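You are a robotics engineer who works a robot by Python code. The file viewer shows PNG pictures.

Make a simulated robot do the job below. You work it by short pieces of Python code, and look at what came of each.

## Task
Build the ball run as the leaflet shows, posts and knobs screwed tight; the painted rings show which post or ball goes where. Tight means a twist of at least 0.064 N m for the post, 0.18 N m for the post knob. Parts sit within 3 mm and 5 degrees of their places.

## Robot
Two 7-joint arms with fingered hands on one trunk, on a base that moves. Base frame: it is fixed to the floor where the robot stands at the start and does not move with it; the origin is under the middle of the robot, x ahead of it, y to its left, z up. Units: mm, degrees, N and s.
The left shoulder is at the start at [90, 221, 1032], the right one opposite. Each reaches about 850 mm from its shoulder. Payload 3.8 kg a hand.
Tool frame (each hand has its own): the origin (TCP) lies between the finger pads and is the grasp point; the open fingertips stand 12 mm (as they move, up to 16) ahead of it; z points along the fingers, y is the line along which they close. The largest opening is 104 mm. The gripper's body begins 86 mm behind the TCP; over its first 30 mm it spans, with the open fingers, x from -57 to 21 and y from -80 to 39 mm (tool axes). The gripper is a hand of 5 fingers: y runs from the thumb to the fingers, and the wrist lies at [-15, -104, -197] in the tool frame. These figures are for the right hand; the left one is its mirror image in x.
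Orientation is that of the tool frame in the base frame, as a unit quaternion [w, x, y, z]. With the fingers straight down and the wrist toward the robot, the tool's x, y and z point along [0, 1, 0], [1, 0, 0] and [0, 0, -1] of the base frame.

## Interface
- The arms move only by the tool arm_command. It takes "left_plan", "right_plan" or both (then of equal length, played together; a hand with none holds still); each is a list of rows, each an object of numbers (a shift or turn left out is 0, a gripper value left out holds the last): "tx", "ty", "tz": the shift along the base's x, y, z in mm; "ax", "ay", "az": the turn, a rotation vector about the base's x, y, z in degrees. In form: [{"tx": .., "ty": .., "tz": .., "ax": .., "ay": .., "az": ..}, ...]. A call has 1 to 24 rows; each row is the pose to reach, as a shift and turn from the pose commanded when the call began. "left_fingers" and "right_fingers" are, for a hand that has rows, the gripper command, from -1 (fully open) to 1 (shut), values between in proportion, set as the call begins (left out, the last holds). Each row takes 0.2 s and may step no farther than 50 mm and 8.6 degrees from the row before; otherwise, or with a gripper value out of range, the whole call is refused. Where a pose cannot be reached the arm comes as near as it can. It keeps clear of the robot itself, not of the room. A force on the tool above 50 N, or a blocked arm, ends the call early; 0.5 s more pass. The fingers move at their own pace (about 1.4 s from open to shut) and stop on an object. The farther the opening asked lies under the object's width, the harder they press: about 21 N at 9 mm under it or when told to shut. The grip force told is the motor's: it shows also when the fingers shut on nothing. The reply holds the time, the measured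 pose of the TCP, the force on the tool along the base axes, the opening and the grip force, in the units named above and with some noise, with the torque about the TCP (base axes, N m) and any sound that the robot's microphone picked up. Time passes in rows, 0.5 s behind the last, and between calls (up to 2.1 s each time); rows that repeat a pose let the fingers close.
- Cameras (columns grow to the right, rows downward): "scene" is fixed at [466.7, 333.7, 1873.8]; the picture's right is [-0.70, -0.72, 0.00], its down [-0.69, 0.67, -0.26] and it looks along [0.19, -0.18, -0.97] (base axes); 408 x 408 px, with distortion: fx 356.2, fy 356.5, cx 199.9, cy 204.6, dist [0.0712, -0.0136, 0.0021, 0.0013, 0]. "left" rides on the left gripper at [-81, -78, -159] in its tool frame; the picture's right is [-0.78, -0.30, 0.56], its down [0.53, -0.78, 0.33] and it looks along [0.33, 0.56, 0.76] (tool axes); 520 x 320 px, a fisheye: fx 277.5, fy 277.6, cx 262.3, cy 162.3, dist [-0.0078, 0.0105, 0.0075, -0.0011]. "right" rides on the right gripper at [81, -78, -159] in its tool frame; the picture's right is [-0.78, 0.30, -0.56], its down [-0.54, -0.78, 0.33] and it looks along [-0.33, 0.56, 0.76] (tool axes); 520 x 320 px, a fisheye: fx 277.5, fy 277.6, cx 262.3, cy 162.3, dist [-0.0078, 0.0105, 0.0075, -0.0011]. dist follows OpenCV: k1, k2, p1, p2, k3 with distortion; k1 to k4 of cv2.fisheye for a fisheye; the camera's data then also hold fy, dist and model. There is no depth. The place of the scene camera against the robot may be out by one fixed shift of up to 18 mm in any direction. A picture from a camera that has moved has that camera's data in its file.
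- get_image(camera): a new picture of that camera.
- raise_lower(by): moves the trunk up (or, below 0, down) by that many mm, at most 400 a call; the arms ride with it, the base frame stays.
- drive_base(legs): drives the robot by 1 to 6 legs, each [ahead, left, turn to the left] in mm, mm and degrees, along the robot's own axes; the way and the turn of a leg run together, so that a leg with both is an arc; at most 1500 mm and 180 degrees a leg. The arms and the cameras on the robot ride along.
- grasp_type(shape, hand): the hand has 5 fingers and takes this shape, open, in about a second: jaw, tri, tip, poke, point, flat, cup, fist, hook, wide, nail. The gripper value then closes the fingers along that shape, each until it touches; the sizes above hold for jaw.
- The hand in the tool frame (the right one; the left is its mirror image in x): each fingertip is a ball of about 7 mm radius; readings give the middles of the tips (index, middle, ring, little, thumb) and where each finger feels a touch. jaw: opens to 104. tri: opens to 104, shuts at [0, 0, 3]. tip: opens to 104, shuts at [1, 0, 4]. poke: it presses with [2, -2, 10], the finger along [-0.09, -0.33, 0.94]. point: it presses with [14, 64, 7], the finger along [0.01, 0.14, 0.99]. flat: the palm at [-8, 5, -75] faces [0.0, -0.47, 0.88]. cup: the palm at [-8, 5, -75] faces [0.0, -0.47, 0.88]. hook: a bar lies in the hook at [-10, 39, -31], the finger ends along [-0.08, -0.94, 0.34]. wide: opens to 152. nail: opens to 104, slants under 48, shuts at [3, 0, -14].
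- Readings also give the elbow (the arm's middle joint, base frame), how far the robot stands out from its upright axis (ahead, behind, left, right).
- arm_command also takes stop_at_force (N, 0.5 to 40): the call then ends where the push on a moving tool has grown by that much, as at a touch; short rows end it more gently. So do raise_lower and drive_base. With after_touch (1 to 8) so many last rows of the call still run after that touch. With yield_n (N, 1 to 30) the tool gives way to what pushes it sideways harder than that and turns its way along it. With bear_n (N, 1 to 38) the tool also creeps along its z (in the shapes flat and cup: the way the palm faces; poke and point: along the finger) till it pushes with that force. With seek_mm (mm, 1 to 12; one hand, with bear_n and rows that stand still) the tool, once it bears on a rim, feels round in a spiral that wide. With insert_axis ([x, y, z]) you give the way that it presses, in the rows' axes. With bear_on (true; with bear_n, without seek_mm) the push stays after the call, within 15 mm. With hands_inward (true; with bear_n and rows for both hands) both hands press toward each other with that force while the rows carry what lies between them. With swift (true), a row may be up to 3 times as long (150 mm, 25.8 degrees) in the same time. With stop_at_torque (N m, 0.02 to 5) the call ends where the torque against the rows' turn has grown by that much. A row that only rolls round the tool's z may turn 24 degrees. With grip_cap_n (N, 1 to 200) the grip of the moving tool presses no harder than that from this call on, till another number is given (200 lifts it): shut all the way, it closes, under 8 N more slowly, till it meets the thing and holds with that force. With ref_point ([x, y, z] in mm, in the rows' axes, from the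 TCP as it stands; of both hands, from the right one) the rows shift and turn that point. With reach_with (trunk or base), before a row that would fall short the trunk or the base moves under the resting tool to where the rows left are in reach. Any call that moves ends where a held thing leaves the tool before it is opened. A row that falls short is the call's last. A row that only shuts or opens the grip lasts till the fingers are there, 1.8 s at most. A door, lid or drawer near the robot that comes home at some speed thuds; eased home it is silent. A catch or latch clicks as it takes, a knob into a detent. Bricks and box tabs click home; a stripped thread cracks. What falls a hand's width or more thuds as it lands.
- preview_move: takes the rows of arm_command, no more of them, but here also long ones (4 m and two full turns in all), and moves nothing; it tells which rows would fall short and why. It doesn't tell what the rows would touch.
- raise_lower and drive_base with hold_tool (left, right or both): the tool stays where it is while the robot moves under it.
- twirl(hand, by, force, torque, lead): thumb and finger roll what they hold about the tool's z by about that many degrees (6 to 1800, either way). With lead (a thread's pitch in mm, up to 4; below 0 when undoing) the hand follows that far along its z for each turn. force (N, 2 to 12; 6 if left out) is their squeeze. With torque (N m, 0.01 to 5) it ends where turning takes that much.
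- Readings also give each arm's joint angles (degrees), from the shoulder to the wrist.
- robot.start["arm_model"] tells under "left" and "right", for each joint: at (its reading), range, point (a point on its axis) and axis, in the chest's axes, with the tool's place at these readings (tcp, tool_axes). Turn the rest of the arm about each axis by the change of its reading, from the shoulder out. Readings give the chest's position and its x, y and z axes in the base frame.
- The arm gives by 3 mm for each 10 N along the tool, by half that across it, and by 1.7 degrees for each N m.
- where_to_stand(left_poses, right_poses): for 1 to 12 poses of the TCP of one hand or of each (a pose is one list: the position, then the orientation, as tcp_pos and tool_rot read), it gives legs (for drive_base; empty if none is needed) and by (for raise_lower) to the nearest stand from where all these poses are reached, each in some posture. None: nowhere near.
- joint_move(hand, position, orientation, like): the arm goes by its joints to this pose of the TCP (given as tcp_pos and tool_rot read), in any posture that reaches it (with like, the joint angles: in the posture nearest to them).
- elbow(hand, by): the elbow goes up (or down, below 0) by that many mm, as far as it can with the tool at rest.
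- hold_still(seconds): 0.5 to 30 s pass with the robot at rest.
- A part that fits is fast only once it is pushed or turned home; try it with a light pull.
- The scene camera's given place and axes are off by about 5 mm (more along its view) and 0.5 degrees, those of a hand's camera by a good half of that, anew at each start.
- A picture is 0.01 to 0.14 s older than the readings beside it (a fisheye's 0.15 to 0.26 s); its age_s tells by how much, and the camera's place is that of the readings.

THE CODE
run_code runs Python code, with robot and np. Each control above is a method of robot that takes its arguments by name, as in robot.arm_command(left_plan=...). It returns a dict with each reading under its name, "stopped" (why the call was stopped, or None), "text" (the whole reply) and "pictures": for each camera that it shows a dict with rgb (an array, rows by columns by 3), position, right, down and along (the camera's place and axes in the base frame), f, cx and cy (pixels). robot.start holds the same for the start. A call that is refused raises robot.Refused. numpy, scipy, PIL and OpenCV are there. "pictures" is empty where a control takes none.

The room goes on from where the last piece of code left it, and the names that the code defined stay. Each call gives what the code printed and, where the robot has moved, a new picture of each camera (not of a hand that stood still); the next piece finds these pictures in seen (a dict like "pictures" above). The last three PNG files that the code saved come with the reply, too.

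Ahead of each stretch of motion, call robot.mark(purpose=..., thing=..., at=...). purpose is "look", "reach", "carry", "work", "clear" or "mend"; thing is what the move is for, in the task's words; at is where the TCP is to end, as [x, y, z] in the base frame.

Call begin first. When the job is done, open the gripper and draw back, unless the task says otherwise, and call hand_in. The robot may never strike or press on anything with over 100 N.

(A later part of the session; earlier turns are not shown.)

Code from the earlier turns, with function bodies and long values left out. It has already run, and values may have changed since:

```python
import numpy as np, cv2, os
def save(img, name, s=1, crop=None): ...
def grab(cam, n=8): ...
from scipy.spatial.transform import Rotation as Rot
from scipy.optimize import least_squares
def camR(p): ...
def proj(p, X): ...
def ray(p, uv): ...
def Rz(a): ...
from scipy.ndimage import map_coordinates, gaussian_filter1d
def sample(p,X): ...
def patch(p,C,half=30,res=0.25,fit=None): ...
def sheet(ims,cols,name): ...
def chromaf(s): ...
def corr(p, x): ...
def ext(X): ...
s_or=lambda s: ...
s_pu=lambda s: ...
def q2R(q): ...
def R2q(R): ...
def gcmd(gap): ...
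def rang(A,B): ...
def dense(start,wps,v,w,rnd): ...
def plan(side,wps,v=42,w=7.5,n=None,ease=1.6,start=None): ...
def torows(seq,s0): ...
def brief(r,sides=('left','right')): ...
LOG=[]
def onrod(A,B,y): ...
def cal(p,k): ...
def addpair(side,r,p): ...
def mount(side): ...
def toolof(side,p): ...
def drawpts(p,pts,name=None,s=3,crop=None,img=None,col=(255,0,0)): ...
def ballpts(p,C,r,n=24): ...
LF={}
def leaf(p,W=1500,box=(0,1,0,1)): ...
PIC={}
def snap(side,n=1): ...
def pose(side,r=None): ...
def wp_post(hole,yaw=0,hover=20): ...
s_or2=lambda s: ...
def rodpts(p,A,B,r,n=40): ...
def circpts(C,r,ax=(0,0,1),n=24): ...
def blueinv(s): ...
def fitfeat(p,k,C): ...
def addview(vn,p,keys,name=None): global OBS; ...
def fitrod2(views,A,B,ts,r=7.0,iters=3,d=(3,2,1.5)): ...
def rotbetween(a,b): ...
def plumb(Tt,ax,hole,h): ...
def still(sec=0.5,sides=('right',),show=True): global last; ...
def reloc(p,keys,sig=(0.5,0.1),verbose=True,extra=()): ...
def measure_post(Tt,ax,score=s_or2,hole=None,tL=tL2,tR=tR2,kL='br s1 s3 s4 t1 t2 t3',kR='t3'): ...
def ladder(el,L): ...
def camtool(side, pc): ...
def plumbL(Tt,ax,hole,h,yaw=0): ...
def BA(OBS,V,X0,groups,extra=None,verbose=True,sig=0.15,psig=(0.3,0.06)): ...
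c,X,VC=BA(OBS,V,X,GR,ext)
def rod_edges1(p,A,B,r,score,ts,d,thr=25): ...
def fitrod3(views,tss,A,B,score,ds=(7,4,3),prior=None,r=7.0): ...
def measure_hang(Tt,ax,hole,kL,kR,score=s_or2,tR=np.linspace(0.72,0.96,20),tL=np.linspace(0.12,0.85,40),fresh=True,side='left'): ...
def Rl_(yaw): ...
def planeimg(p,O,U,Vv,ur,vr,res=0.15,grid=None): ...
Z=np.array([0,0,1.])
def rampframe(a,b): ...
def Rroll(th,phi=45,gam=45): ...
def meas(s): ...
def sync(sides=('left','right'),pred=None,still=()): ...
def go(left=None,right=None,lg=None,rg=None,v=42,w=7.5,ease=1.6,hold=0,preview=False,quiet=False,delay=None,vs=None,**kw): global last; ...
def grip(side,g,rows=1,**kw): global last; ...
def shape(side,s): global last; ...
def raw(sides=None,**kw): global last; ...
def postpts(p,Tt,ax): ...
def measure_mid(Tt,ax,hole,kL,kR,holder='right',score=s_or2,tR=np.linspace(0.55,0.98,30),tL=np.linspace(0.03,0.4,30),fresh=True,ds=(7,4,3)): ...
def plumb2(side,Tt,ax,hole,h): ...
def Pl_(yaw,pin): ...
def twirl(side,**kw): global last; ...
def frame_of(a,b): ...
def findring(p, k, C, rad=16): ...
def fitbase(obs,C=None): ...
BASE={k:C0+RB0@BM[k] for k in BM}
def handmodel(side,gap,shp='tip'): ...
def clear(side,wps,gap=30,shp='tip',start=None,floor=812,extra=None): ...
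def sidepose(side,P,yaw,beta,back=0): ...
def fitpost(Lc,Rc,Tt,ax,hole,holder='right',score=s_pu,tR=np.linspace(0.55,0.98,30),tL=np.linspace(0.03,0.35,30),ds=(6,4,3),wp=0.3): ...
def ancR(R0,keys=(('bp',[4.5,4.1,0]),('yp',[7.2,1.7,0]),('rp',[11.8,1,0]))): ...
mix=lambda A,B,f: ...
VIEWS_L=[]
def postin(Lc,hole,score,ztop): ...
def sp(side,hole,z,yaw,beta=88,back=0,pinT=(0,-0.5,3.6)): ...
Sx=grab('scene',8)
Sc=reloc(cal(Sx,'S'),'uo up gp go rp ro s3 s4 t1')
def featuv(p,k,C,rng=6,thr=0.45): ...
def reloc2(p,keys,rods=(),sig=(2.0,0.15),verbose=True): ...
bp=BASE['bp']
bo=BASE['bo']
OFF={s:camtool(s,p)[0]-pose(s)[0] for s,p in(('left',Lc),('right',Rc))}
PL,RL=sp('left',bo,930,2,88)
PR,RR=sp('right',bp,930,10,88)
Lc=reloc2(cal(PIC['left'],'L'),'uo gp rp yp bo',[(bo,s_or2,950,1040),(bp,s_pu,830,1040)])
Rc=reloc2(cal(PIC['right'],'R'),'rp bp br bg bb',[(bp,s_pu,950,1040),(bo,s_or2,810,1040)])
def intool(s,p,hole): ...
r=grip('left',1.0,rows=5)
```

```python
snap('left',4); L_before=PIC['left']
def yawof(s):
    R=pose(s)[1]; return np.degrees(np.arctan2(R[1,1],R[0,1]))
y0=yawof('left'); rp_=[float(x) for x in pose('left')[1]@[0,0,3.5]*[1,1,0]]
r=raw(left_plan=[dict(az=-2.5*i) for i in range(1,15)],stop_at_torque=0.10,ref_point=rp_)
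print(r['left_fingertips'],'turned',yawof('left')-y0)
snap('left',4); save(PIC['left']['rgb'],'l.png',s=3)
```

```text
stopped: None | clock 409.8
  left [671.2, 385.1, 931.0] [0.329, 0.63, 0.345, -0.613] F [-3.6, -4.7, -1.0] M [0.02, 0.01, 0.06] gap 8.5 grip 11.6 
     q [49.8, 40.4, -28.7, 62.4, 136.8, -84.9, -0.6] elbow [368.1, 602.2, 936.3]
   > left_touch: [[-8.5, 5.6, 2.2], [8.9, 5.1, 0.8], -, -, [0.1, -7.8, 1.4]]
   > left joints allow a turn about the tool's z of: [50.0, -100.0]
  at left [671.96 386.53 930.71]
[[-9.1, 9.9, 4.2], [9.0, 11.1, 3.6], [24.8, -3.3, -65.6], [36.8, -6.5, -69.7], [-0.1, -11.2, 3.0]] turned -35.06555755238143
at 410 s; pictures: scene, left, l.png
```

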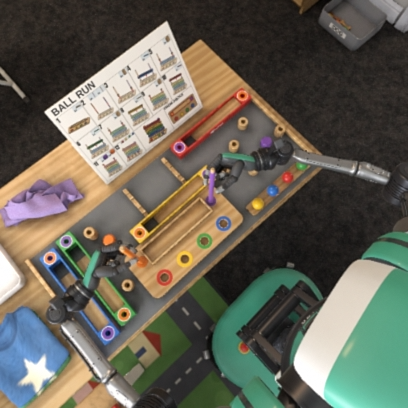

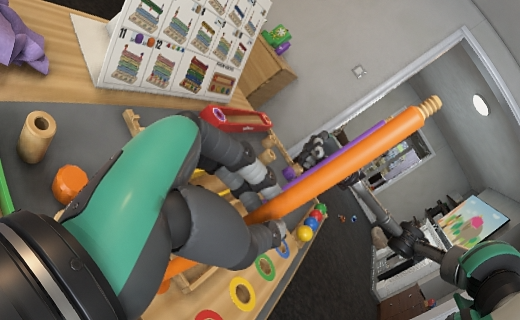

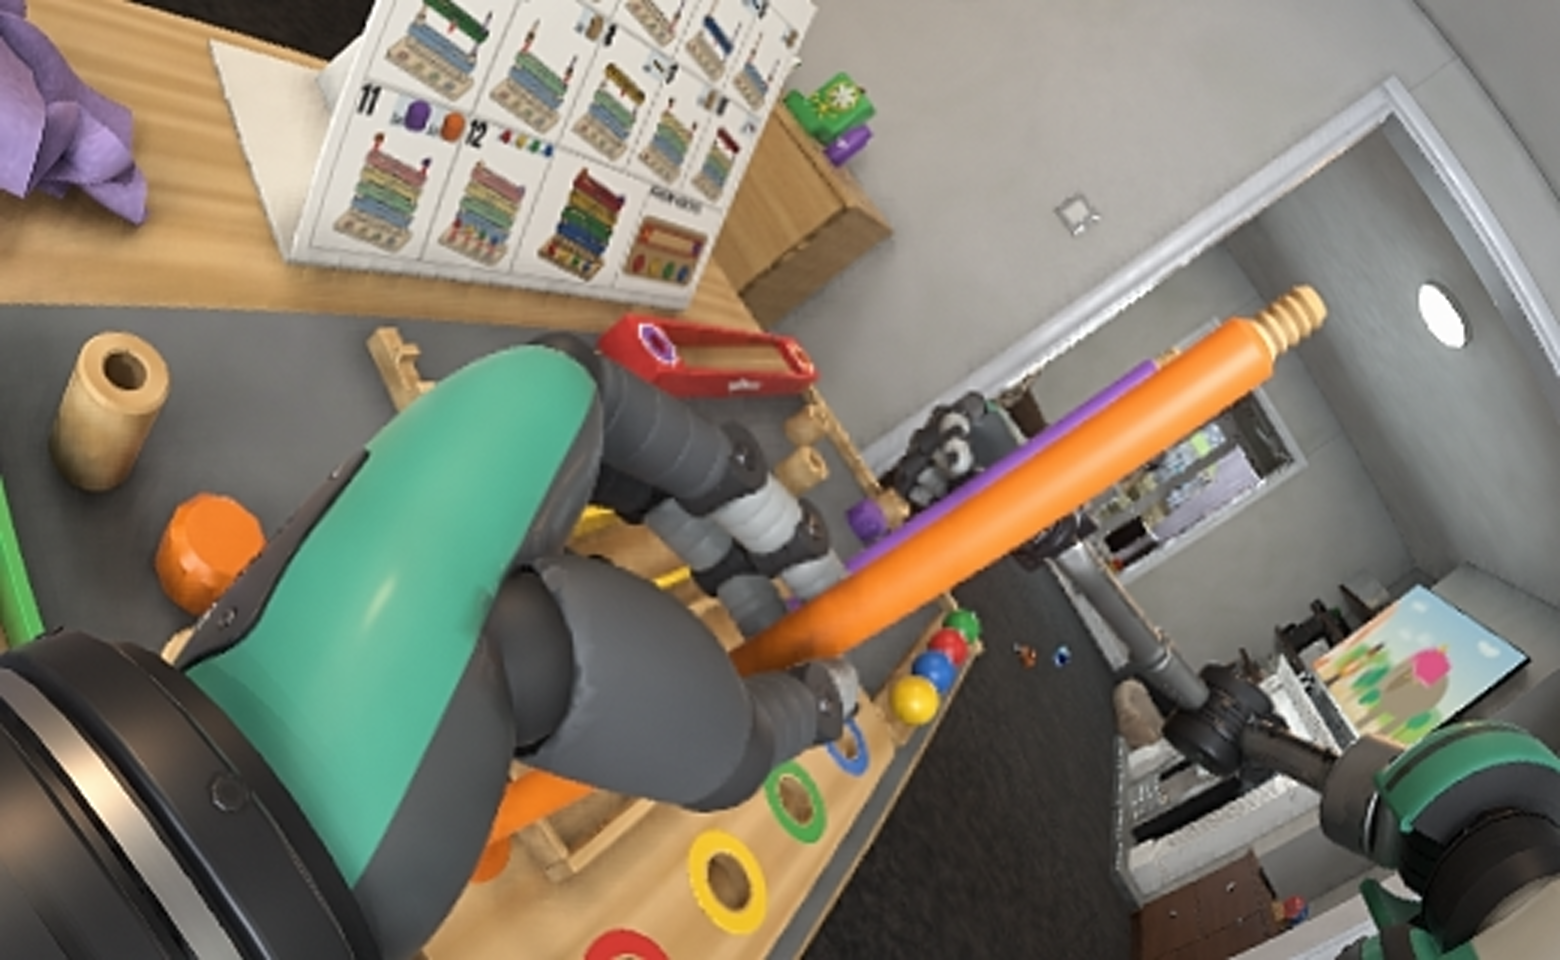

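```python
def studimg(p,hole,ztop=1061.2,res=0.05):
    v=(hole-p['position'])[:2]; v/=np.linalg.norm(v); n=np.array([v[1],-v[0],0])
    zs=np.arange(ztop+5,ztop-25,-res); us=np.arange(-10,10,res)
    Pn=np.r_[hole[:2],0]+us[None,:,None]*n+zs[:,None,None]*Z
    return sample(p,Pn),us,zs
La=reloc2(cal(PIC['left'],'L'),'rp',[(bo,s_or2,950,1040)],sig=(2,0.1)); Lb=reloc2(cal(L_before,'L'),'uo gp yp',[(bo,s_or2,950,1040),(bp,s_pu,830,1040)])
ims=[studimg(p,bo)[0] for p in (Lb,La)]
from PIL import Image
Image.fromarray(np.clip(np.nan_to_num(np.hstack(ims)),0,255).astype(np.uint8)).resize((1200,900)).save('a.png')
import matplotlib
def phase(im,us,zs):
    g=im.mean(-1); c=np.abs(us)<1.5; prof=g[:,c].mean(1); blue=im[:,c,2].mean(1)
    m=(zs>1044)&(zs<1050); k=np.gradient(gaussian_filter1d(blue,6))[m].argmin(); zsh=zs[m][k]
    m=(zs>zsh+2)&(zs<zsh+11); q=prof[m]-np.polyval(np.polyfit(zs[m],prof[m],1),zs[m]); ph=np.angle((q*np.exp(-2j*np.pi*(zs[m]-zsh)/3.0)).sum())
    return zsh,np.degrees(ph),np.abs(q).mean()
for p in (Lb,La): print(phase(*studimg(p,bo)))
```

```text
reloc2 [] [60] x [ 0.18  0.37 -0.16  0.04 -0.01  0.11 -0.01] rms 0.31 px 
reloc2 ['uo', 'gp'] [60, 60] x [ 1.86  1.55  0.32  0.14 -0.13 -0.06 -0.13 -0.27] rms 0.63 px [0.04 0.04]
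Traceback (most recent call last):
  File "code119", line 11, in <module>
    import matplotlib
ModuleNotFoundError: No module named 'matplotlib'
at 410 s; pictures: a.png
```

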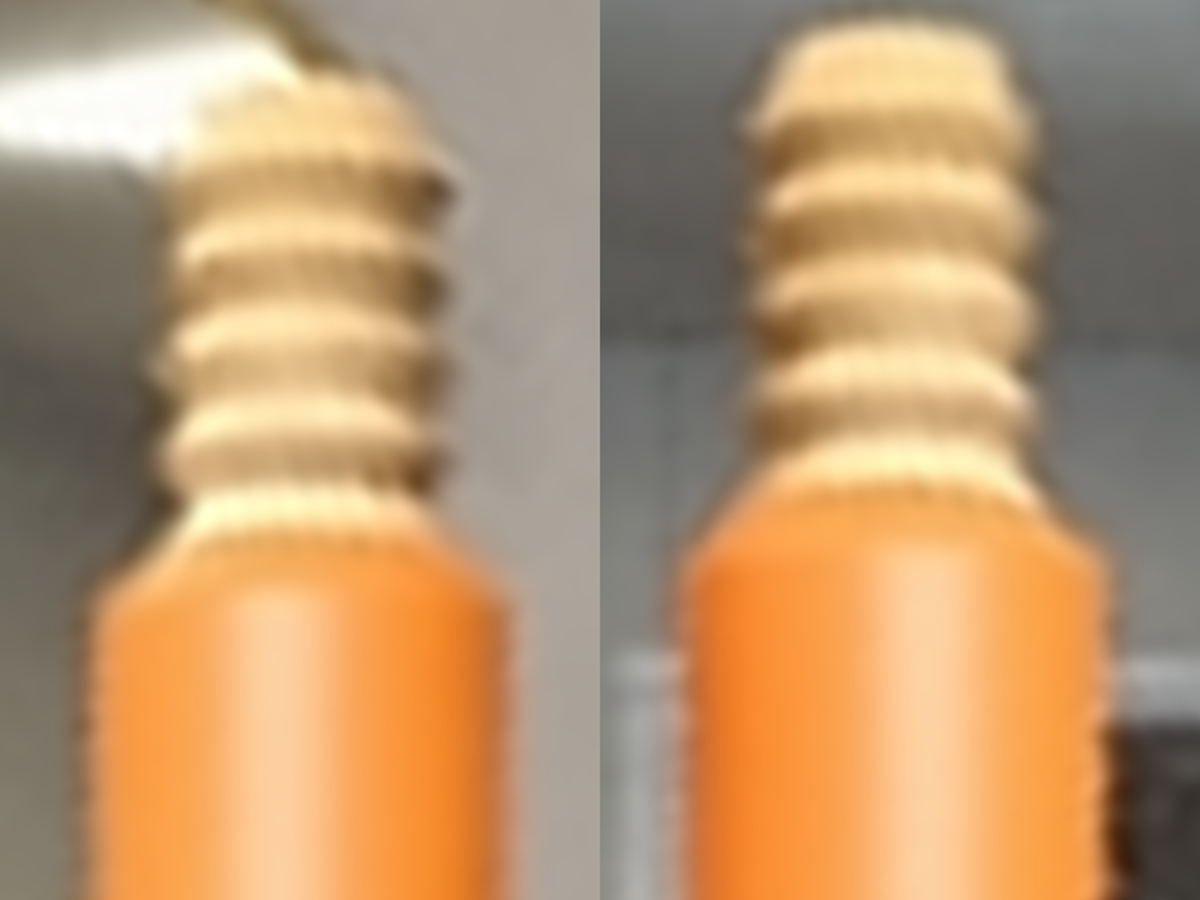

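```python
def avgM(side,n=5):
    M=[];Fm=[]
    for i in range(n):
        r=still(0.5,show=False); M.append(r[side+'_moment']); Fm.append(r[side+'_mean force'])
    M=np.array(M); Fm=np.mean(Fm,0); R=pose(side)[1]
    print('Mz',M[:,2],'mean',M.mean(0).round(3).tolist(),'F tool',R.T@Fm,'grip',r[side+'_grip_force'],'gap',r[side+'_finger_gap'],'touch',r.get(side+'_touch'),'tips',r[side+'_fingertips'])
    return M[:,2].mean()
avgM('left',4)
Sx=grab('scene',8); Sc=reloc(cal(Sx,'S'),'uo up gp go rp ro s3 s4 t1')
for k in('bg','bb','br'): print(k,findring(Sc,k,BASE[k])['C']-BASE[k])
```

```text
Mz [0.05 0.04 0.05 0.09] mean [0.002, 0.012, 0.058] F tool [-0.05 -0.77  5.5 ] grip 11.6 gap 8.5 touch [[-8.7, 6.1, 1.7], [9.1, 5.7, 0.5], None, None, [-0.5, -7.6, 0.9]] tips [[-9.1, 9.9, 4.2], [9.0, 11.1, 3.6], [24.8, -3.3, -65.6], [36.8, -6.5, -69.7], [-0.1, -11.2, 3.0]]
reloc ['uo', 'up', 'gp', 'go', 'rp', 'ro', 's3', 's4', 't1'] before [-0.04 -0.02] x [ 0.01  0.02  0.   -0.    0.01 -0.01] rms 0.05
bg [0.04 0.22 0.  ]
bb [-0.05  0.11  0.  ]
br [0.08 0.18 0.  ]
at 412 s; pictures: scene
```

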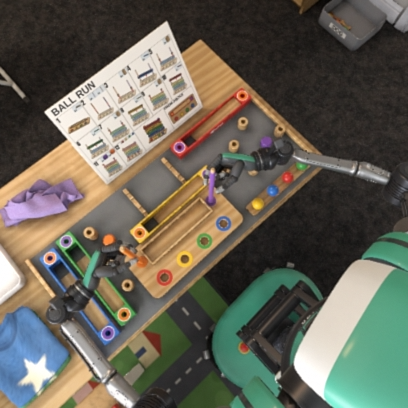

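```python
PL,RL=sp('left',bo,930,-8,88,pinT=(0,-0.2,4.4))
r=go(left=[(PL-np.array([-0.5,0.6,0]),RL)],lg=gcmd(24),delay={'left':2},hold=2,grip_cap_n=18)
snap('left',3); Lc=reloc2(cal(PIC['left'],'L'),'uo gp rp yp t1',[(bo,s_or2,950,1040),(bp,s_pu,830,1040)]); ql_=intool('left',Lc,bo)
```

```text
stopped: None | clock 415.0
  left [674.3, 392.8, 928.7] [0.457, 0.546, 0.47, -0.521] F [0.7, -0.2, 0.3] M [0.0, -0.03, 0.02] gap 24.1 grip 0.1 
     q [24.9, 50.4, -15.3, 90.2, 138.7, -51.5, 2.1] elbow [275.5, 643.1, 921.9]
   > left_mean force: [-0.13, -0.23, 0.17]
   > right_mean force: [-0.23, -0.21, -0.14]
   > left joints allow a turn about the tool's z of: [90.0, -130.0]
  at left [675.22 393.31 928.51] err [ 2.35  3.55 -1.64] [ 0.11 -0.52 -0.04]
reloc2 ['gp', 'yp', 't1'] [59, 60] x [ 1.34  1.3  -0.51  0.2  -0.24  0.05 -0.03 -0.26] rms 0.6 px [0.19 0.33 0.26]
left post in tool [-0.33 -2.33  7.91] off [-0.28  0.24  0.04]
at 415 s; pictures: scene, left
```

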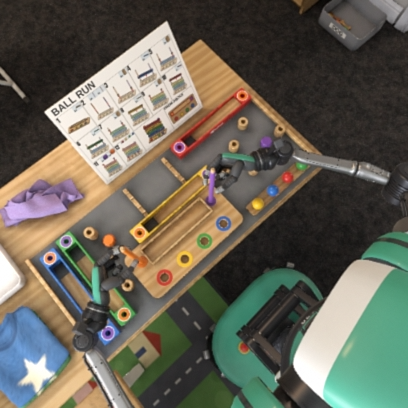

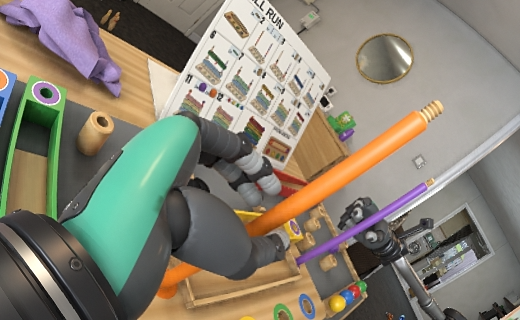

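```python
t,R=pose('left'); d=R@(ql_-np.array([ql_[0],-0.2,4.2]))
r=go(left=[(t+d,R)],v=5,hold=2,quiet=True)
snap('left',3); Lc=reloc2(cal(PIC['left'],'L'),'uo gp rp yp t1',[(bo,s_or2,950,1040),(bp,s_pu,830,1040)]); ql_=intool('left',Lc,bo)
if abs(ql_[2]-4.2)<1.0 and abs(ql_[1]+0.2)<1.2:
    r=grip('left',1.0,rows=4)
```

```text
reloc2 ['gp', 't1'] [60, 60] x [ 0.5   0.51 -0.02  0.14 -0.09  0.01 -0.01 -0.25] rms 1.0 px [0.08 0.1 ]
left post in tool [-0.13 -0.58  3.24] off [-0.1  -0.04 -0.53]
stopped: None | clock 418.1
  left [672.4, 387.9, 929.6] [0.458, 0.546, 0.469, -0.522] F [-2.2, -1.9, 0.5] M [-0.03, 0.01, 0.02] gap 7.4 grip 18.0 
     q [24.2, 50.3, -15.3, 91.2, 138.6, -50.8, 2.2] elbow [274.3, 641.5, 919.2]
   > left_mean force: [-0.64, -0.53, 0.11]
   > left_touch: [[-9.3, 5.8, 2.8], [8.7, 6.0, 2.0], -, -, [0.2, -6.3, 1.5]]
   > right_mean force: [0.09, -0.09, 0.07]
   > left joints allow a turn about the tool's z of: [90.0, -140.0]
   tips [[-9.0, 9.8, 5.1], [9.2, 10.3, 3.3], [24.9, -6.2, -64.7], [35.7, -7.1, -68.8], [-0.1, -11.4, 3.1]]
at 418 s; pictures: scene, left
```

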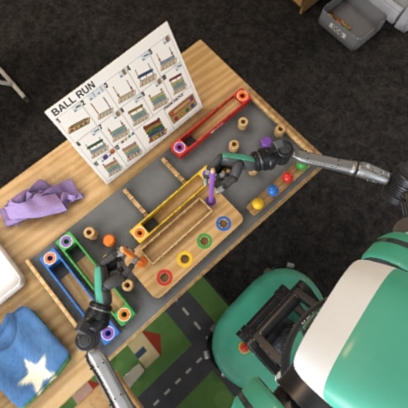

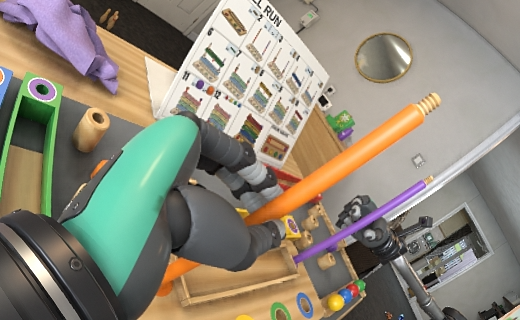

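```python
def twist(side,deg,step,T,back=0.06):
    y0=yawof(side); R=pose(side)[1]; rp_=[float(x) for x in R@[0,0,3.0]*[1,1,0]]; rows=[]
    for a in np.arange(step,deg+1e-6,step):
        d=-(Rz(-a/2)@R[:,2])*back*a; rows.append(dict(az=-float(a),tx=float(d[0]),ty=float(d[1])))
    r=raw(**{side+'_plan':rows},stop_at_torque=T,ref_point=rp_); print(r[side+'_fingertips'],'turned',yawof(side)-y0); return r
r=twist('left',28,2.0,0.10)
```

```text
stopped: None | clock 422.0
  left [671.6, 385.0, 930.5] [0.318, 0.643, 0.326, -0.616] F [-3.9, -4.6, 0.5] M [-0.01, 0.01, 0.07] gap 6.7 grip 18.4 
     q [52.6, 38.0, -29.4, 57.6, 135.6, -89.2, -2.5] elbow [379.7, 592.2, 940.7]
   > left_touch: [[-8.6, 4.6, 2.3], [9.7, 6.0, 0.9], -, -, [0.7, -7.3, 2.2]]
   > left joints allow a turn about the tool's z of: [40.0, -100.0]
  at left [671.99 385.68 929.57]
[[-7.4, 8.4, 3.5], [9.5, 9.9, 3.1], [24.8, -3.6, -66.1], [37.6, -6.2, -70.4], [0.9, -11.9, 3.1]] turned -27.724014726172577
at 422 s; pictures: scene, left
```

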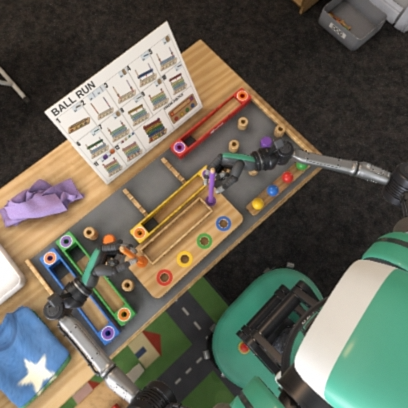

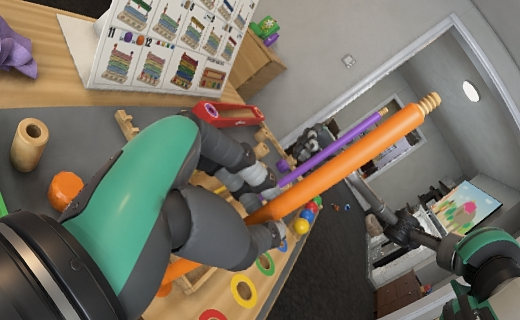

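```python
avgM('left',6)
snap('left',6); A_=PIC['left']
ims=[]
for p in (L_before,A_):
    q=cal(p,'L'); t,R=camtool('left',q); C=t+R@[0,-0.5,3.0]
    ims.append(np.clip(p['f32'][90:230,270:450],0,255).astype(np.uint8))
save(np.hstack(ims),'a.png',s=4)
```

```text
Mz [0.07 0.06 0.09 0.11 0.07 0.05] mean [0.007, 0.027, 0.075] F tool [-0.34 -0.51  6.26] grip 18.1 gap 6.5 touch [[-7.6, 4.7, 1.6], [9.6, 5.5, 0.7], None, None, [1.4, -7.3, 2.5]] tips [[-7.4, 8.4, 3.5], [9.5, 9.9, 3.1], [24.8, -3.6, -66.1], [37.6, -6.2, -70.4], [0.9, -11.9, 3.1]]
at 425 s; pictures: scene, a.png
```

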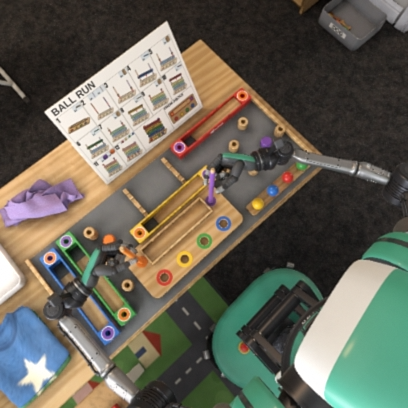

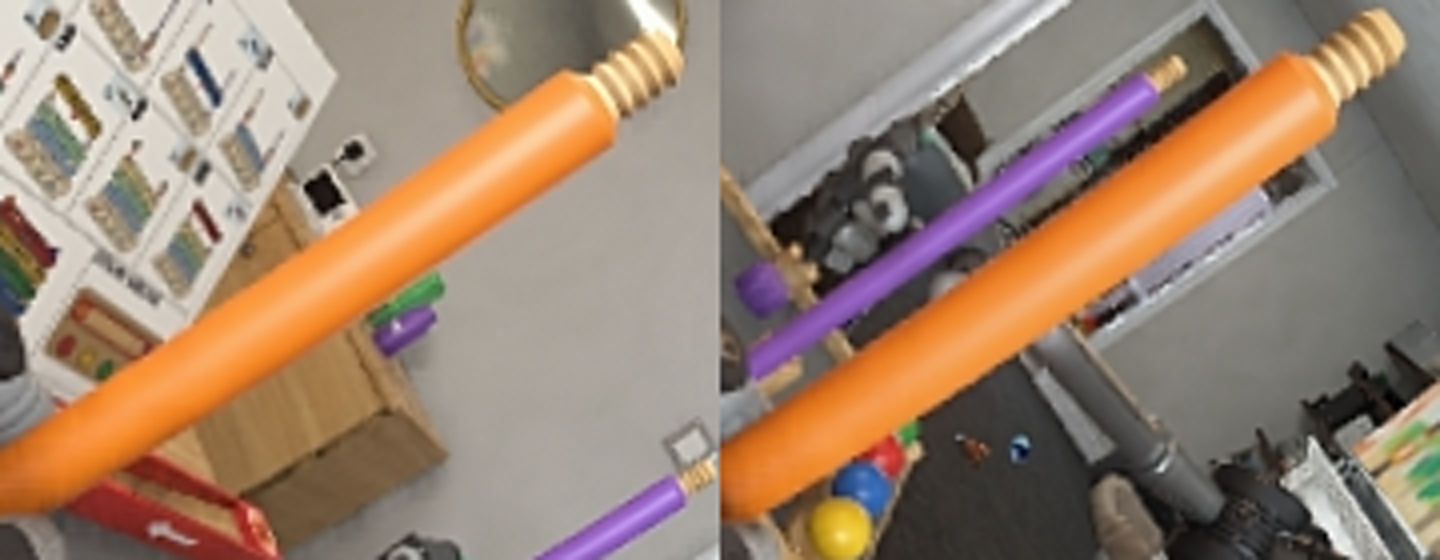

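```python
R_before=PIC['right']
r=grip('left',gcmd(26),rows=3)
R_after=grab('right',12)
Rb=cal(R_before,'R'); Ra=cal(R_after,'R')
save(np.hstack([R_before['rgb'][135:195,80:140],R_after['rgb'][135:195,80:140]]),'a.png',s=10)
import cv2
def shift(a,b,box,ch=None):
    x0,y0,x1,y1=box; A=a[y0:y1,x0:x1].astype(np.float32); best=None
    def res(d):
        M=np.float32([[1,0,d[0]+x0],[0,1,d[1]+y0]]); from scipy.ndimage import map_coordinates
        yy,xx=np.mgrid[y0:y1,x0:x1]; B=np.stack([map_coordinates(b[...,c],[yy+d[1],xx+d[0]],order=3) for c in range(3)],-1)
        g=[(A[...,c]*B[...,c]).sum()/(B[...,c]**2).sum() for c in range(3)]
        return (A-B*np.array(g)).ravel()
    s=least_squares(res,[0.01,0.01],diff_step=None,x_scale=1,loss='soft_l1',f_scale=4); return s.x.round(2),np.sqrt((s.fun**2).mean()).round(1)
a,b=R_before['f32'].astype(float),R_after['f32'].astype(float)
for nm,box in dict(orange_top=(104,163,116,176),purple_top=(88,98,112,124),window=(45,150,80,200),shelf=(120,20,220,70),rp=(420,95,450,125),base=(200,280,260,318)).items(): print(nm,shift(a,b,box))
```

```text
stopped: None | clock 428.0
  left [673.6, 386.9, 927.3] [0.318, 0.642, 0.327, -0.616] F [0.1, 0.0, 0.1] M [0.0, 0.03, 0.0] gap 25.8 grip 0.1 
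     q [52.7, 37.9, -29.4, 57.3, 135.4, -89.4, -2.6] elbow [381.6, 588.2, 938.0]
   > left_mean force: [-0.67, -0.44, 0.08]
   > right_mean force: [0.05, -0.11, -0.14]
   > left joints allow a turn about the tool's z of: [40.0, -100.0]
   tips [[-8.9, 20.0, 3.1], [8.0, 21.1, 3.7], [24.9, -7.3, -55.3], [37.6, -8.3, -61.3], [0.5, -21.5, 2.7]]
orange_top (array([-0.24,  0.19]), np.float64(9.5))
purple_top (array([-0.92,  0.28]), np.float64(5.4))
window (array([-0.21, -0.07]), np.float64(3.0))
shelf (array([-0.24, -0.17]), np.float64(2.1))
rp (array([ 0.22, -0.07]), np.float64(2.5))
base (array([-0.08,  0.19]), np.float64(2.4))
at 428 s; pictures: scene, left, a.png
```

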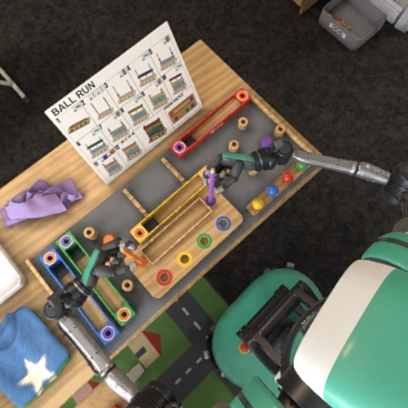

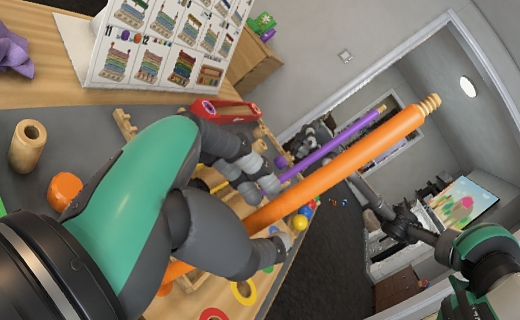

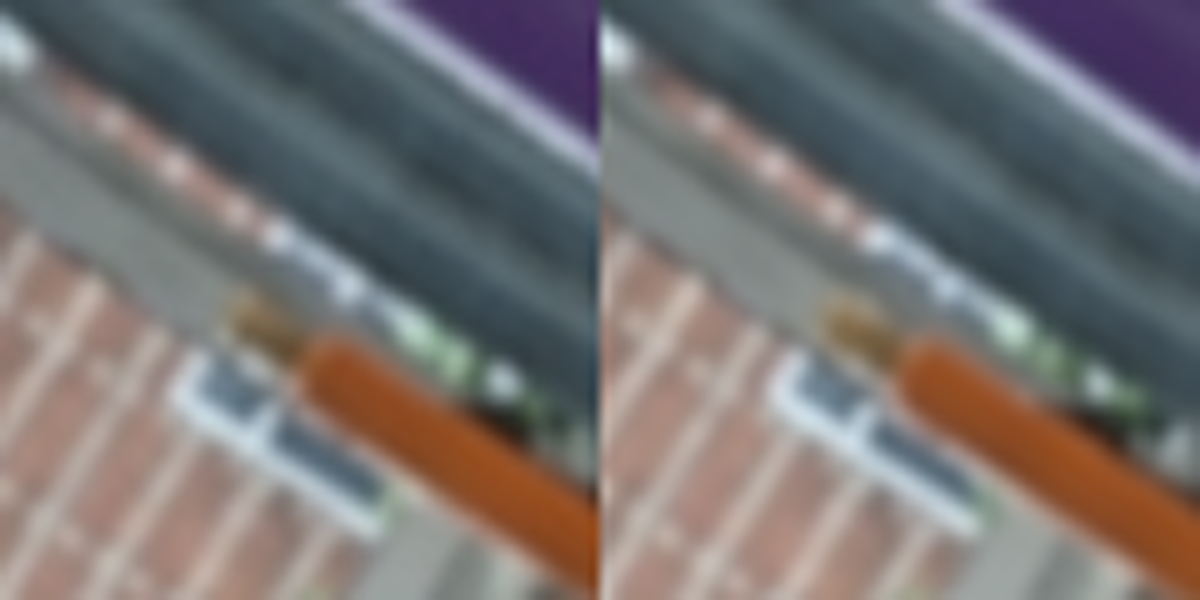

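```python
from scipy.ndimage import map_coordinates
def shift2(a,b,box):
    x0,y0,x1,y1=box; A=a[y0:y1,x0:x1]; yy,xx=np.mgrid[y0:y1,x0:x1]; d=np.zeros(2)
    for it in range(6):
        f=lambda d:np.stack([map_coordinates(b[...,c],[yy+d[1],xx+d[0]],order=3) for c in range(3)],-1)
        B=f(d); gx=(f(d+[0.25,0])-f(d-[0.25,0]))*2; gy=(f(d+[0,0.25])-f(d-[0,0.25]))*2
        cols=[gx.ravel(),gy.ravel()]+[(B*np.eye(3)[c]).ravel() for c in range(3)]+[(np.ones_like(B)*np.eye(3)[c]).ravel() for c in range(3)]
        x=np.linalg.lstsq(np.array(cols).T,A.ravel(),rcond=None)[0]; d=d+x[:2]/np.mean(x[2:5])
    return d
Rc=reloc2(Rb,'rp br',[(bp,s_pu,950,1040),(bo,s_or2,810,1040)],verbose=False)
feats={'win':((45,150,80,200),2500),'win2':((20,200,60,250),2500),'shelf':((125,25,175,75),2500),'shelf2':((170,40,215,85),2500),'board':((215,30,265,80),2500),'leaf':((300,10,380,70),None),'leaf2':((410,20,500,80),None),'rp':((420,95,450,125),'z795'),'cloth':((255,95,310,135),'z780')}
P_=[];D=[]
for nm,(box,dep) in feats.items():
    d=shift2(a,b,box); uv=np.array([(box[0]+box[2])/2,(box[1]+box[3])/2]); v=np.ravel(ray(Rc,uv))[-3:]
    if dep is None:
        nl=np.cross(LF['br']-LF['bl'],LF['tl']-LF['bl']); s=((LF['bl']-Rc['position'])@nl)/(v@nl)
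    elif isinstance(dep,str): s=(float(dep[1:])-Rc['position'][2])/v[2]
    else: s=dep
    P_.append(Rc['position']+v*s); D.append(d); print(nm,d.round(2),round(s))
P_=np.array(P_);D=np.array(D)
s=least_squares(lambda x:np.r_[(proj(corr(Rc,x),P_)-proj(Rc,P_)-D).ravel()/0.03,x[:3]/0.5],np.zeros(6)); print(s.x,np.sqrt((s.fun**2).mean()))
Rn=corr(Rc,s.x); Rn['f32']=R_after['f32']; Rn['rgb']=R_after['rgb']
def shoulder(p,hole,score,r=3.5):
    v=(hole-p['position'])[:2]; v/=np.linalg.norm(v); n=np.array([v[1],-v[0],0]); zs=np.arange(1034,1056,0.05); us=np.linspace(-r,r,9)
    s_=sample(p,np.r_[hole[:2]-v*5,0]+us[None,:,None]*n+zs[:,None,None]*Z).mean(1); f=score(s_); f=(f-f[-30:].mean())/(f[:60].mean()-f[-30:].mean()); return zs[0]+f.sum()*0.05
for nm,h,sc in(('orange',bo,lambda s:(s[...,0]-s[...,1])/s.sum(-1)),('purple',bp,lambda s:(s[...,2]-s[...,1])/s.sum(-1))): print(nm,shoulder(Rc,h,sc),shoulder(Rn,h,sc))
```

```text
win [-0.23 -0.05] 2500
win2 [-0.17 -0.05] 2500
shelf [-0.21 -0.16] 2500
shelf2 [-0.27 -0.24] 2500
board [-0.16 -0.14] 2500
leaf [-0.01 -0.21] 477
leaf2 [ 0.2  -0.16] 403
rp [ 0.22 -0.07] 350
cloth [-0.17 -0.1 ] 753
[-0.07 -0.26  0.71 -0.04  0.04  0.01] 1.0128347899959738
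orange 1046.280683517456 1046.1538352966309
purple 1045.1068410873413 1045.1577787399292
at 428 s; pictures: none, as the robot has not moved
```

```python
Lc=reloc2(cal(snap('left',3),'L'),'t1 rp',[(bo,s_or2,950,1040),(bp,s_pu,900,1040)]); print(camtool('left',Lc)[0]-pose('left')[0])
PL,RL=sp('left',bo,930,3,88,pinT=(0,-0.3,4.0))
qr_=intool('right',Rn,bp); t,R=pose('right'); d=R@(qr_-np.array([qr_[0],-0.6,3.8]))
robot.mark(purpose='work',thing='posts',at=[float(x) for x in PL])
r=go(left=[(PL-np.array([-0.4,0.5,0]),RL)],right=[(t+d,R)],hold=2,grip_cap_n=17)
snap('left',3); Lc=reloc2(cal(PIC['left'],'L'),'uo gp rp yp t1',[(bo,s_or2,950,1040),(bp,s_pu,830,1040)]); ql_=intool('left',Lc,bo)
snap('right',3); Rc=reloc2(cal(PIC['right'],'R'),'rp br bg',[(bp,s_pu,950,1040),(bo,s_or2,810,1040)]); qr_=intool('right',Rc,bp)
```

```text
reloc2 ['t1'] [58, 60] x [ 1.17  0.24 -0.61  0.19 -0.09  0.    0.06 -0.18] rms 0.29 px [0.01]
[-0.23  0.51  1.01]
right post in tool [ 0.12 -0.1   3.72] off [ 0.9   0.64 -2.72]
stopped: None | clock 430.1
  left [674.0, 391.7, 932.3] [0.503, 0.495, 0.521, -0.48] F [0.2, 0.7, 0.3] M [0.01, 0.0, -0.01] gap 26.1 grip 0.1 
     q [14.3, 53.6, -10.6, 101.2, 138.7, -35.3, 3.9] elbow [240.0, 652.4, 925.5]
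  right [665.4, 103.2, 930.9] [-0.532, 0.461, 0.552, 0.447] F [0.5, 0.2, -0.2] M [0.0, 0.04, -0.02] gap 25.3 grip 0.0 
     q [34.7, 53.2, -36.0, 100.6, 142.5, -33.2, 1.5] elbow [306.2, -244.7, 940.2]
   > left_mean force: [0.04, -0.07, -0.24]
   > right_mean force: [0.16, -0.2, 0.24]
   > left joints allow a turn about the tool's z of: [110.0, -160.0]
   > right joints allow a turn about the tool's z of: [160.0, -110.0]
  at left [673.8  392.15 931.95] err [1.74 2.62 1.81] [-0.12  0.09 -0.18]
  at right [664.78 102.54 930.57] err [ 0.26  0.65 -0.52] [-0.01 -0.    0.02]
reloc2 ['uo', 'gp', 'yp', 't1'] [59, 60] x [ 1.27  0.38  0.45  0.12 -0.26 -0.15 -0.14 -0.28] rms 0.6 px [0.1  0.06 0.36 0.28]
left post in tool [-0.18 -2.59  5.6 ] off [ 0.05 -0.39 -0.03]
reloc2 ['rp', 'br'] [56, 60] x [ 2.89 -0.35  1.33 -0.07 -0.24 -0.02 -0.25  0.2 ] rms 0.89 px [0.19 0.23]
right post in tool [ 0.13 -1.34  3.67] off [ 1.35  0.25 -2.8 ]
at 430 s; pictures: scene, left
```

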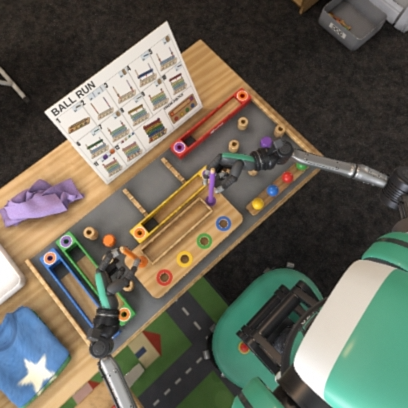

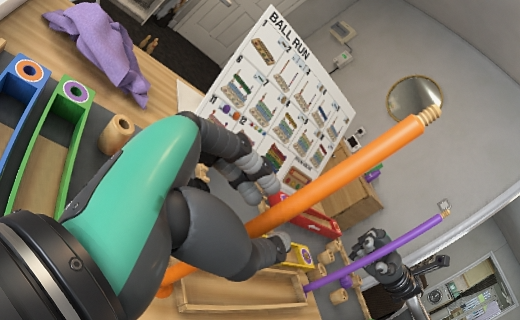

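```python
t,R=pose('left'); dl=R@(ql_-np.array([ql_[0],-0.3,4.1])); t2,R2=pose('right'); dr=R2@(qr_-np.array([qr_[0],-0.7,3.7]))
r=go(left=[(t+dl,R)],right=[(t2+dr,R2)],v=5,hold=2,quiet=True)
snap('left',3); Lc=reloc2(cal(PIC['left'],'L'),'uo gp rp yp t1',[(bo,s_or2,950,1040),(bp,s_pu,830,1040)]); ql_=intool('left',Lc,bo)
snap('right',3); Rc=reloc2(cal(PIC['right'],'R'),'rp br bg',[(bp,s_pu,950,1040),(bo,s_or2,810,1040)]); qr_=intool('right',Rc,bp)
if abs(ql_[2]-4.0)<1.0 and abs(ql_[1]+0.3)<1.2 and abs(qr_[2]-3.7)<1:
    r=raw(left_plan=[dict(tx=0)]*4,right_plan=[dict(tx=0)]*4,left_fingers=1.0,right_fingers=1.0); print(r['left_fingertips'],r['right_fingertips'])
```

```text
reloc2 ['uo', 'gp', 'yp', 't1'] [60, 60] x [ 1.42  1.   -0.26  0.15 -0.22 -0.02 -0.12 -0.26] rms 0.63 px [0.06 0.09 0.46 0.29]
left post in tool [-0.13  0.25  3.83] off [-0.44 -0.19 -0.47]
reloc2 ['rp', 'br'] [55, 60] x [ 2.54 -0.2   1.13 -0.08 -0.23 -0.05 -0.26  0.17] rms 0.81 px [0.16 0.16]
right post in tool [ 0.13 -1.13  3.59] off [ 1.29  0.13 -2.51]
stopped: None | clock 433.4
  left [671.3, 388.5, 931.6] [0.504, 0.495, 0.521, -0.48] F [0.7, -0.7, 2.0] M [0.01, -0.02, 0.04] gap 8.0 grip 17.0 
     q [13.7, 53.5, -10.5, 101.9, 138.7, -34.8, 3.9] elbow [241.9, 653.6, 925.3]
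  right [664.2, 104.3, 930.9] [-0.531, 0.462, 0.552, 0.447] F [1.2, 4.2, -0.6] M [0.03, 0.01, -0.07] gap 8.9 grip 16.7 
     q [32.7, 51.6, -33.1, 100.8, 138.8, -34.1, 4.0] elbow [298.3, -237.5, 932.1]
   > left_mean force: [0.46, -0.33, 0.36]
   > left_touch: [[-9.1, 6.0, 2.6], [10.1, 5.8, 4.0], -, -, [-0.9, -7.3, 3.4]]
   > right_mean force: [0.37, 1.27, -0.17]
   > right_touch: [[1.3, 5.8, 3.8], -, -, -, [-0.2, -8.9, 2.1]]
   > left joints allow a turn about the tool's z of: [110.0, -160.0]
   > right joints allow a turn about the tool's z of: [160.0, -110.0]
  at left [671.68 389.5  931.14]
  at right [664.48 103.74 929.98]
[[-8.5, 9.8, 5.3], [9.8, 11.2, 3.0], [24.8, -6.4, -63.4], [37.5, -6.0, -69.0], [-0.3, -12.0, 2.9]] [[1.8, 9.5, 3.9], [-9.0, -2.3, -58.0], [-25.2, -5.5, -64.3], [-37.0, -6.3, -69.8], [1.3, -12.5, 2.0]]
at 433 s; pictures: scene, right, left
```

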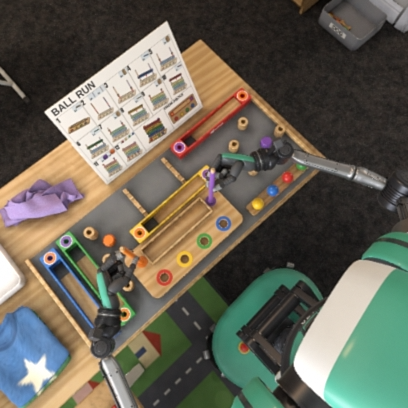

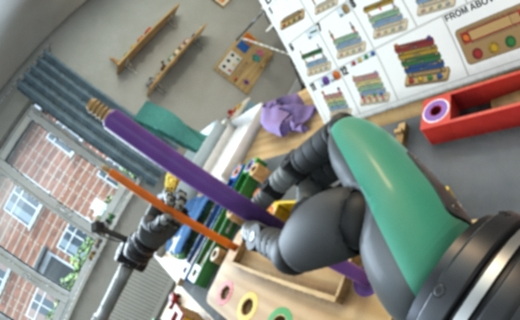

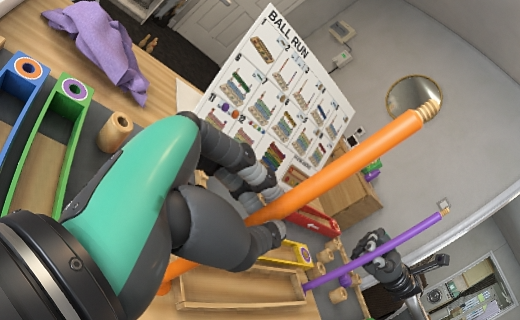

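```python
r=twist('left',40,2.5,0.08,back=0.03); print(r['right_force'],r['right_moment'])
M=[r['left_moment'][2]]; M2=[r['right_moment'][2]]
for i in range(3):
    r=still(0.5,show=False); M.append(r['left_moment'][2]); M2.append(r['right_moment'][2])
print(M,M2,pose('left')[1].T@r['left_mean force'],pose('right')[1].T@r['right_mean force'],r['left_touch'],r['right_touch'])
```

```text
stopped: stopped in row 4 (left hand): the torque grew by the amount asked; the commanded pose is now the measured one | clock 435.0
  left [671.9, 388.6, 932.1] [0.468, 0.534, 0.483, -0.513] F [1.8, -2.7, 1.9] M [-0.01, 0.02, 0.05] gap 7.6 grip 17.5 
     q [21.7, 51.5, -14.1, 94.0, 138.7, -46.9, 2.9] elbow [265.4, 648.1, 925.7]
   > left_touch: [[-7.4, 5.6, 2.7], [9.6, 6.7, 1.9], -, -, [-0.2, -8.1, 2.0]]
   > right_touch: [[1.0, 5.9, 3.4], -, -, -, [0.8, -7.8, 1.7]]
   > left joints allow a turn about the tool's z of: [100.0, -140.0]
   > stopped in row 4 (left hand): the torque grew by the amount asked; the commanded pose is now the measured one
  at left [672.4  389.4  931.79]
[[-8.6, 9.8, 3.9], [8.9, 11.2, 4.0], [24.6, -3.8, -65.5], [36.7, -4.7, -71.0], [-0.3, -12.0, 2.9]] turned -8.305279796094052
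[-1.3, 1.2, 0.6] [-0.01, -0.02, -0.03]
[0.05, 0.05, 0.02, 0.04] [-0.03, 0.0, -0.01, -0.02] [-1.44  2.12  2.09] [-0.11 -0.09  1.17] [[-8.3, 5.8, 3.3], [9.5, 5.7, 1.7], None, None, [0.0, -7.9, 1.9]] [[1.3, 6.2, 2.7], None, None, None, [0.8, -9.4, 1.5]]
at 436 s; pictures: scene, left
```

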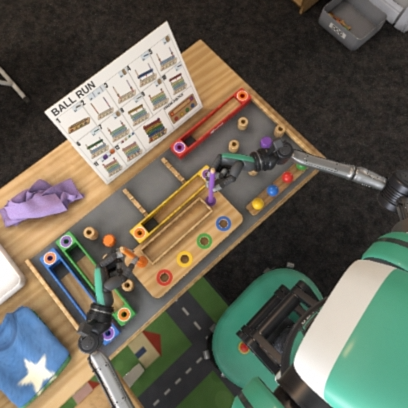

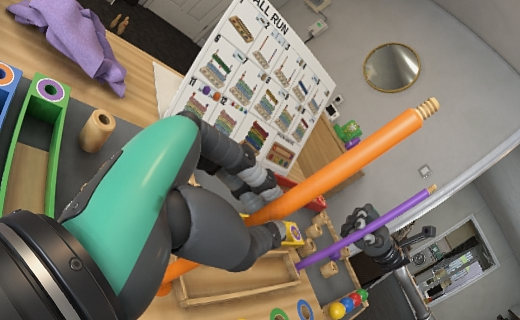

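```python
r=twist('left',24,2.0,0.07,back=0.03); print(r['right_force'],r['right_moment'])
r=twist('right',36,2.0,0.12,back=0.0); print(r['left_force'],r['left_moment'])
M=[r['left_moment'][2]]; M2=[r['right_moment'][2]]
for i in range(2):
    r=still(0.5,show=False); M.append(r['left_moment'][2]); M2.append(r['right_moment'][2])
print(M,M2,pose('left')[1].T@r['left_mean force'],pose('right')[1].T@r['right_mean force'],r['left_touch'],r['right_touch'])
```

```text
stopped: None | clock 440.5
  left [670.6, 385.3, 932.9] [0.35, 0.62, 0.363, -0.601] F [-1.3, -6.0, -0.4] M [0.04, 0.03, 0.05] gap 6.0 grip 17.9 
     q [45.5, 41.7, -25.5, 67.3, 136.3, -80.4, 0.5] elbow [351.3, 605.9, 931.3]
   > left_touch: [[-8.0, 6.6, 1.0], [7.9, 5.8, 1.6], -, -, [1.1, -6.8, 0.5]]
   > right_touch: [[0.6, 6.4, 2.3], -, -, -, [1.5, -8.3, 2.3]]
   > left joints allow a turn about the tool's z of: [60.0, -100.0]
  at left [671.24 386.73 932.78]
[[-8.2, 8.9, 4.1], [7.8, 9.6, 3.9], [24.6, -3.8, -65.5], [36.7, -4.7, -71.0], [0.9, -11.6, 2.4]] turned -23.976298758804415
[0.8, 1.1, 0.0] [0.01, 0.01, -0.05]
stopped: stopped in row 14 (right hand): the torque grew by the amount asked; the commanded pose is now the measured one | clock 444.8
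  right [662.1, 104.1, 929.8] [-0.415, 0.576, 0.433, 0.555] F [-1.1, -0.2, -0.1] M [0.02, -0.02, 0.11] gap 8.2 grip 17.3 
     q [26.0, 61.7, -40.1, 121.4, 138.3, 9.7, 5.4] elbow [268.8, -269.5, 959.1]
   > left_touch: [[-8.5, 5.9, 1.1], [9.0, 6.4, 0.7], -, -, [1.0, -7.1, -1.4]]
   > right_touch: [[1.0, 5.7, 3.9], -, -, -, [0.5, -6.9, 2.5]]
   > right joints allow a turn about the tool's z of: [10.0, -190.0]
   > stopped in row 14 (right hand): the torque grew by the amount asked; the commanded pose is now the measured one
  at right [662.23 103.18 929.23]
[[1.8, 9.5, 3.9], [-8.7, -1.6, -59.4], [-25.6, -5.4, -65.2], [-37.0, -6.3, -69.8], [0.6, -12.4, 1.9]] turned -26.2045387914079
[0.0, -1.7, 0.2] [0.02, 0.0, 0.03]
[0.03, 0.01, 0.03] [0.11, 0.08, 0.11] [-0.38  0.46  2.36] [ 0.05 -0.65  0.04] [[-8.1, 5.8, 0.8], [9.9, 5.7, 0.9], None, None, [1.4, -6.2, -0.3]] [[1.6, 6.2, 2.6], None, None, None, [0.8, -7.1, 3.0]]
at 446 s; pictures: scene, right, left
```

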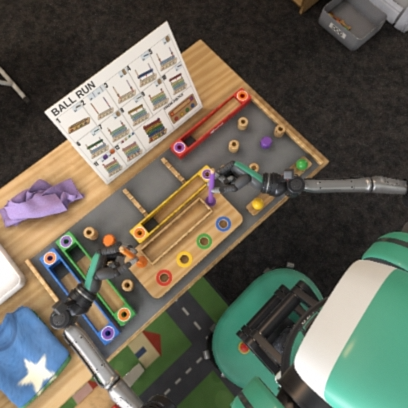

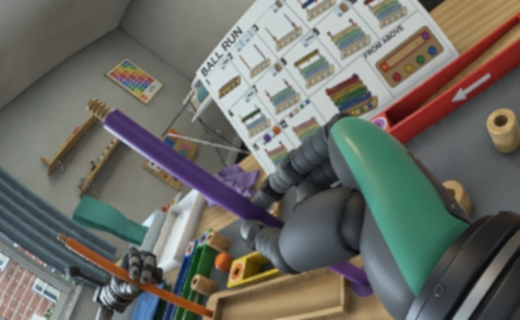

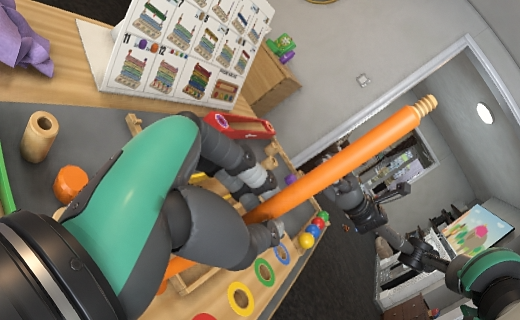

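```python
print([ (r_['clock'],l) for r_ in LOG for l in r_['text'].split('\n') if any(w in l.lower() for w in('sound','crack','heard','click','thud','microphone'))])
# measure knobs and balls from stored left views
def blob(p,C,score,rad,thr):
    uv=proj(p,np.array(C)[None])[0]; x0,y0=int(uv[0]-rad),int(uv[1]-rad); f=score(p['f32'][max(y0,0):y0+2*rad,max(x0,0):x0+2*rad])>thr
    from scipy.ndimage import label,binary_fill_holes
    lab,n=label(f); 
    if n==0: return None
    k=np.argmax(np.bincount(lab.ravel())[1:])+1; m=binary_fill_holes(lab==k); yy,xx=np.nonzero(m); return np.array([xx.mean()+max(x0,0),yy.mean()+max(y0,0)]),m.sum()
ims=[patch(p,np.array([676,-167,793.]),half=35) for p in VIEWS_L]+[patch(Sc,np.array([676,-167,793.]),half=35),patch(Sc,np.array([787,408,793.]),half=35)]
sheet(ims,3,'a.png')
```

```text
[]
at 446 s; pictures: a.png
```

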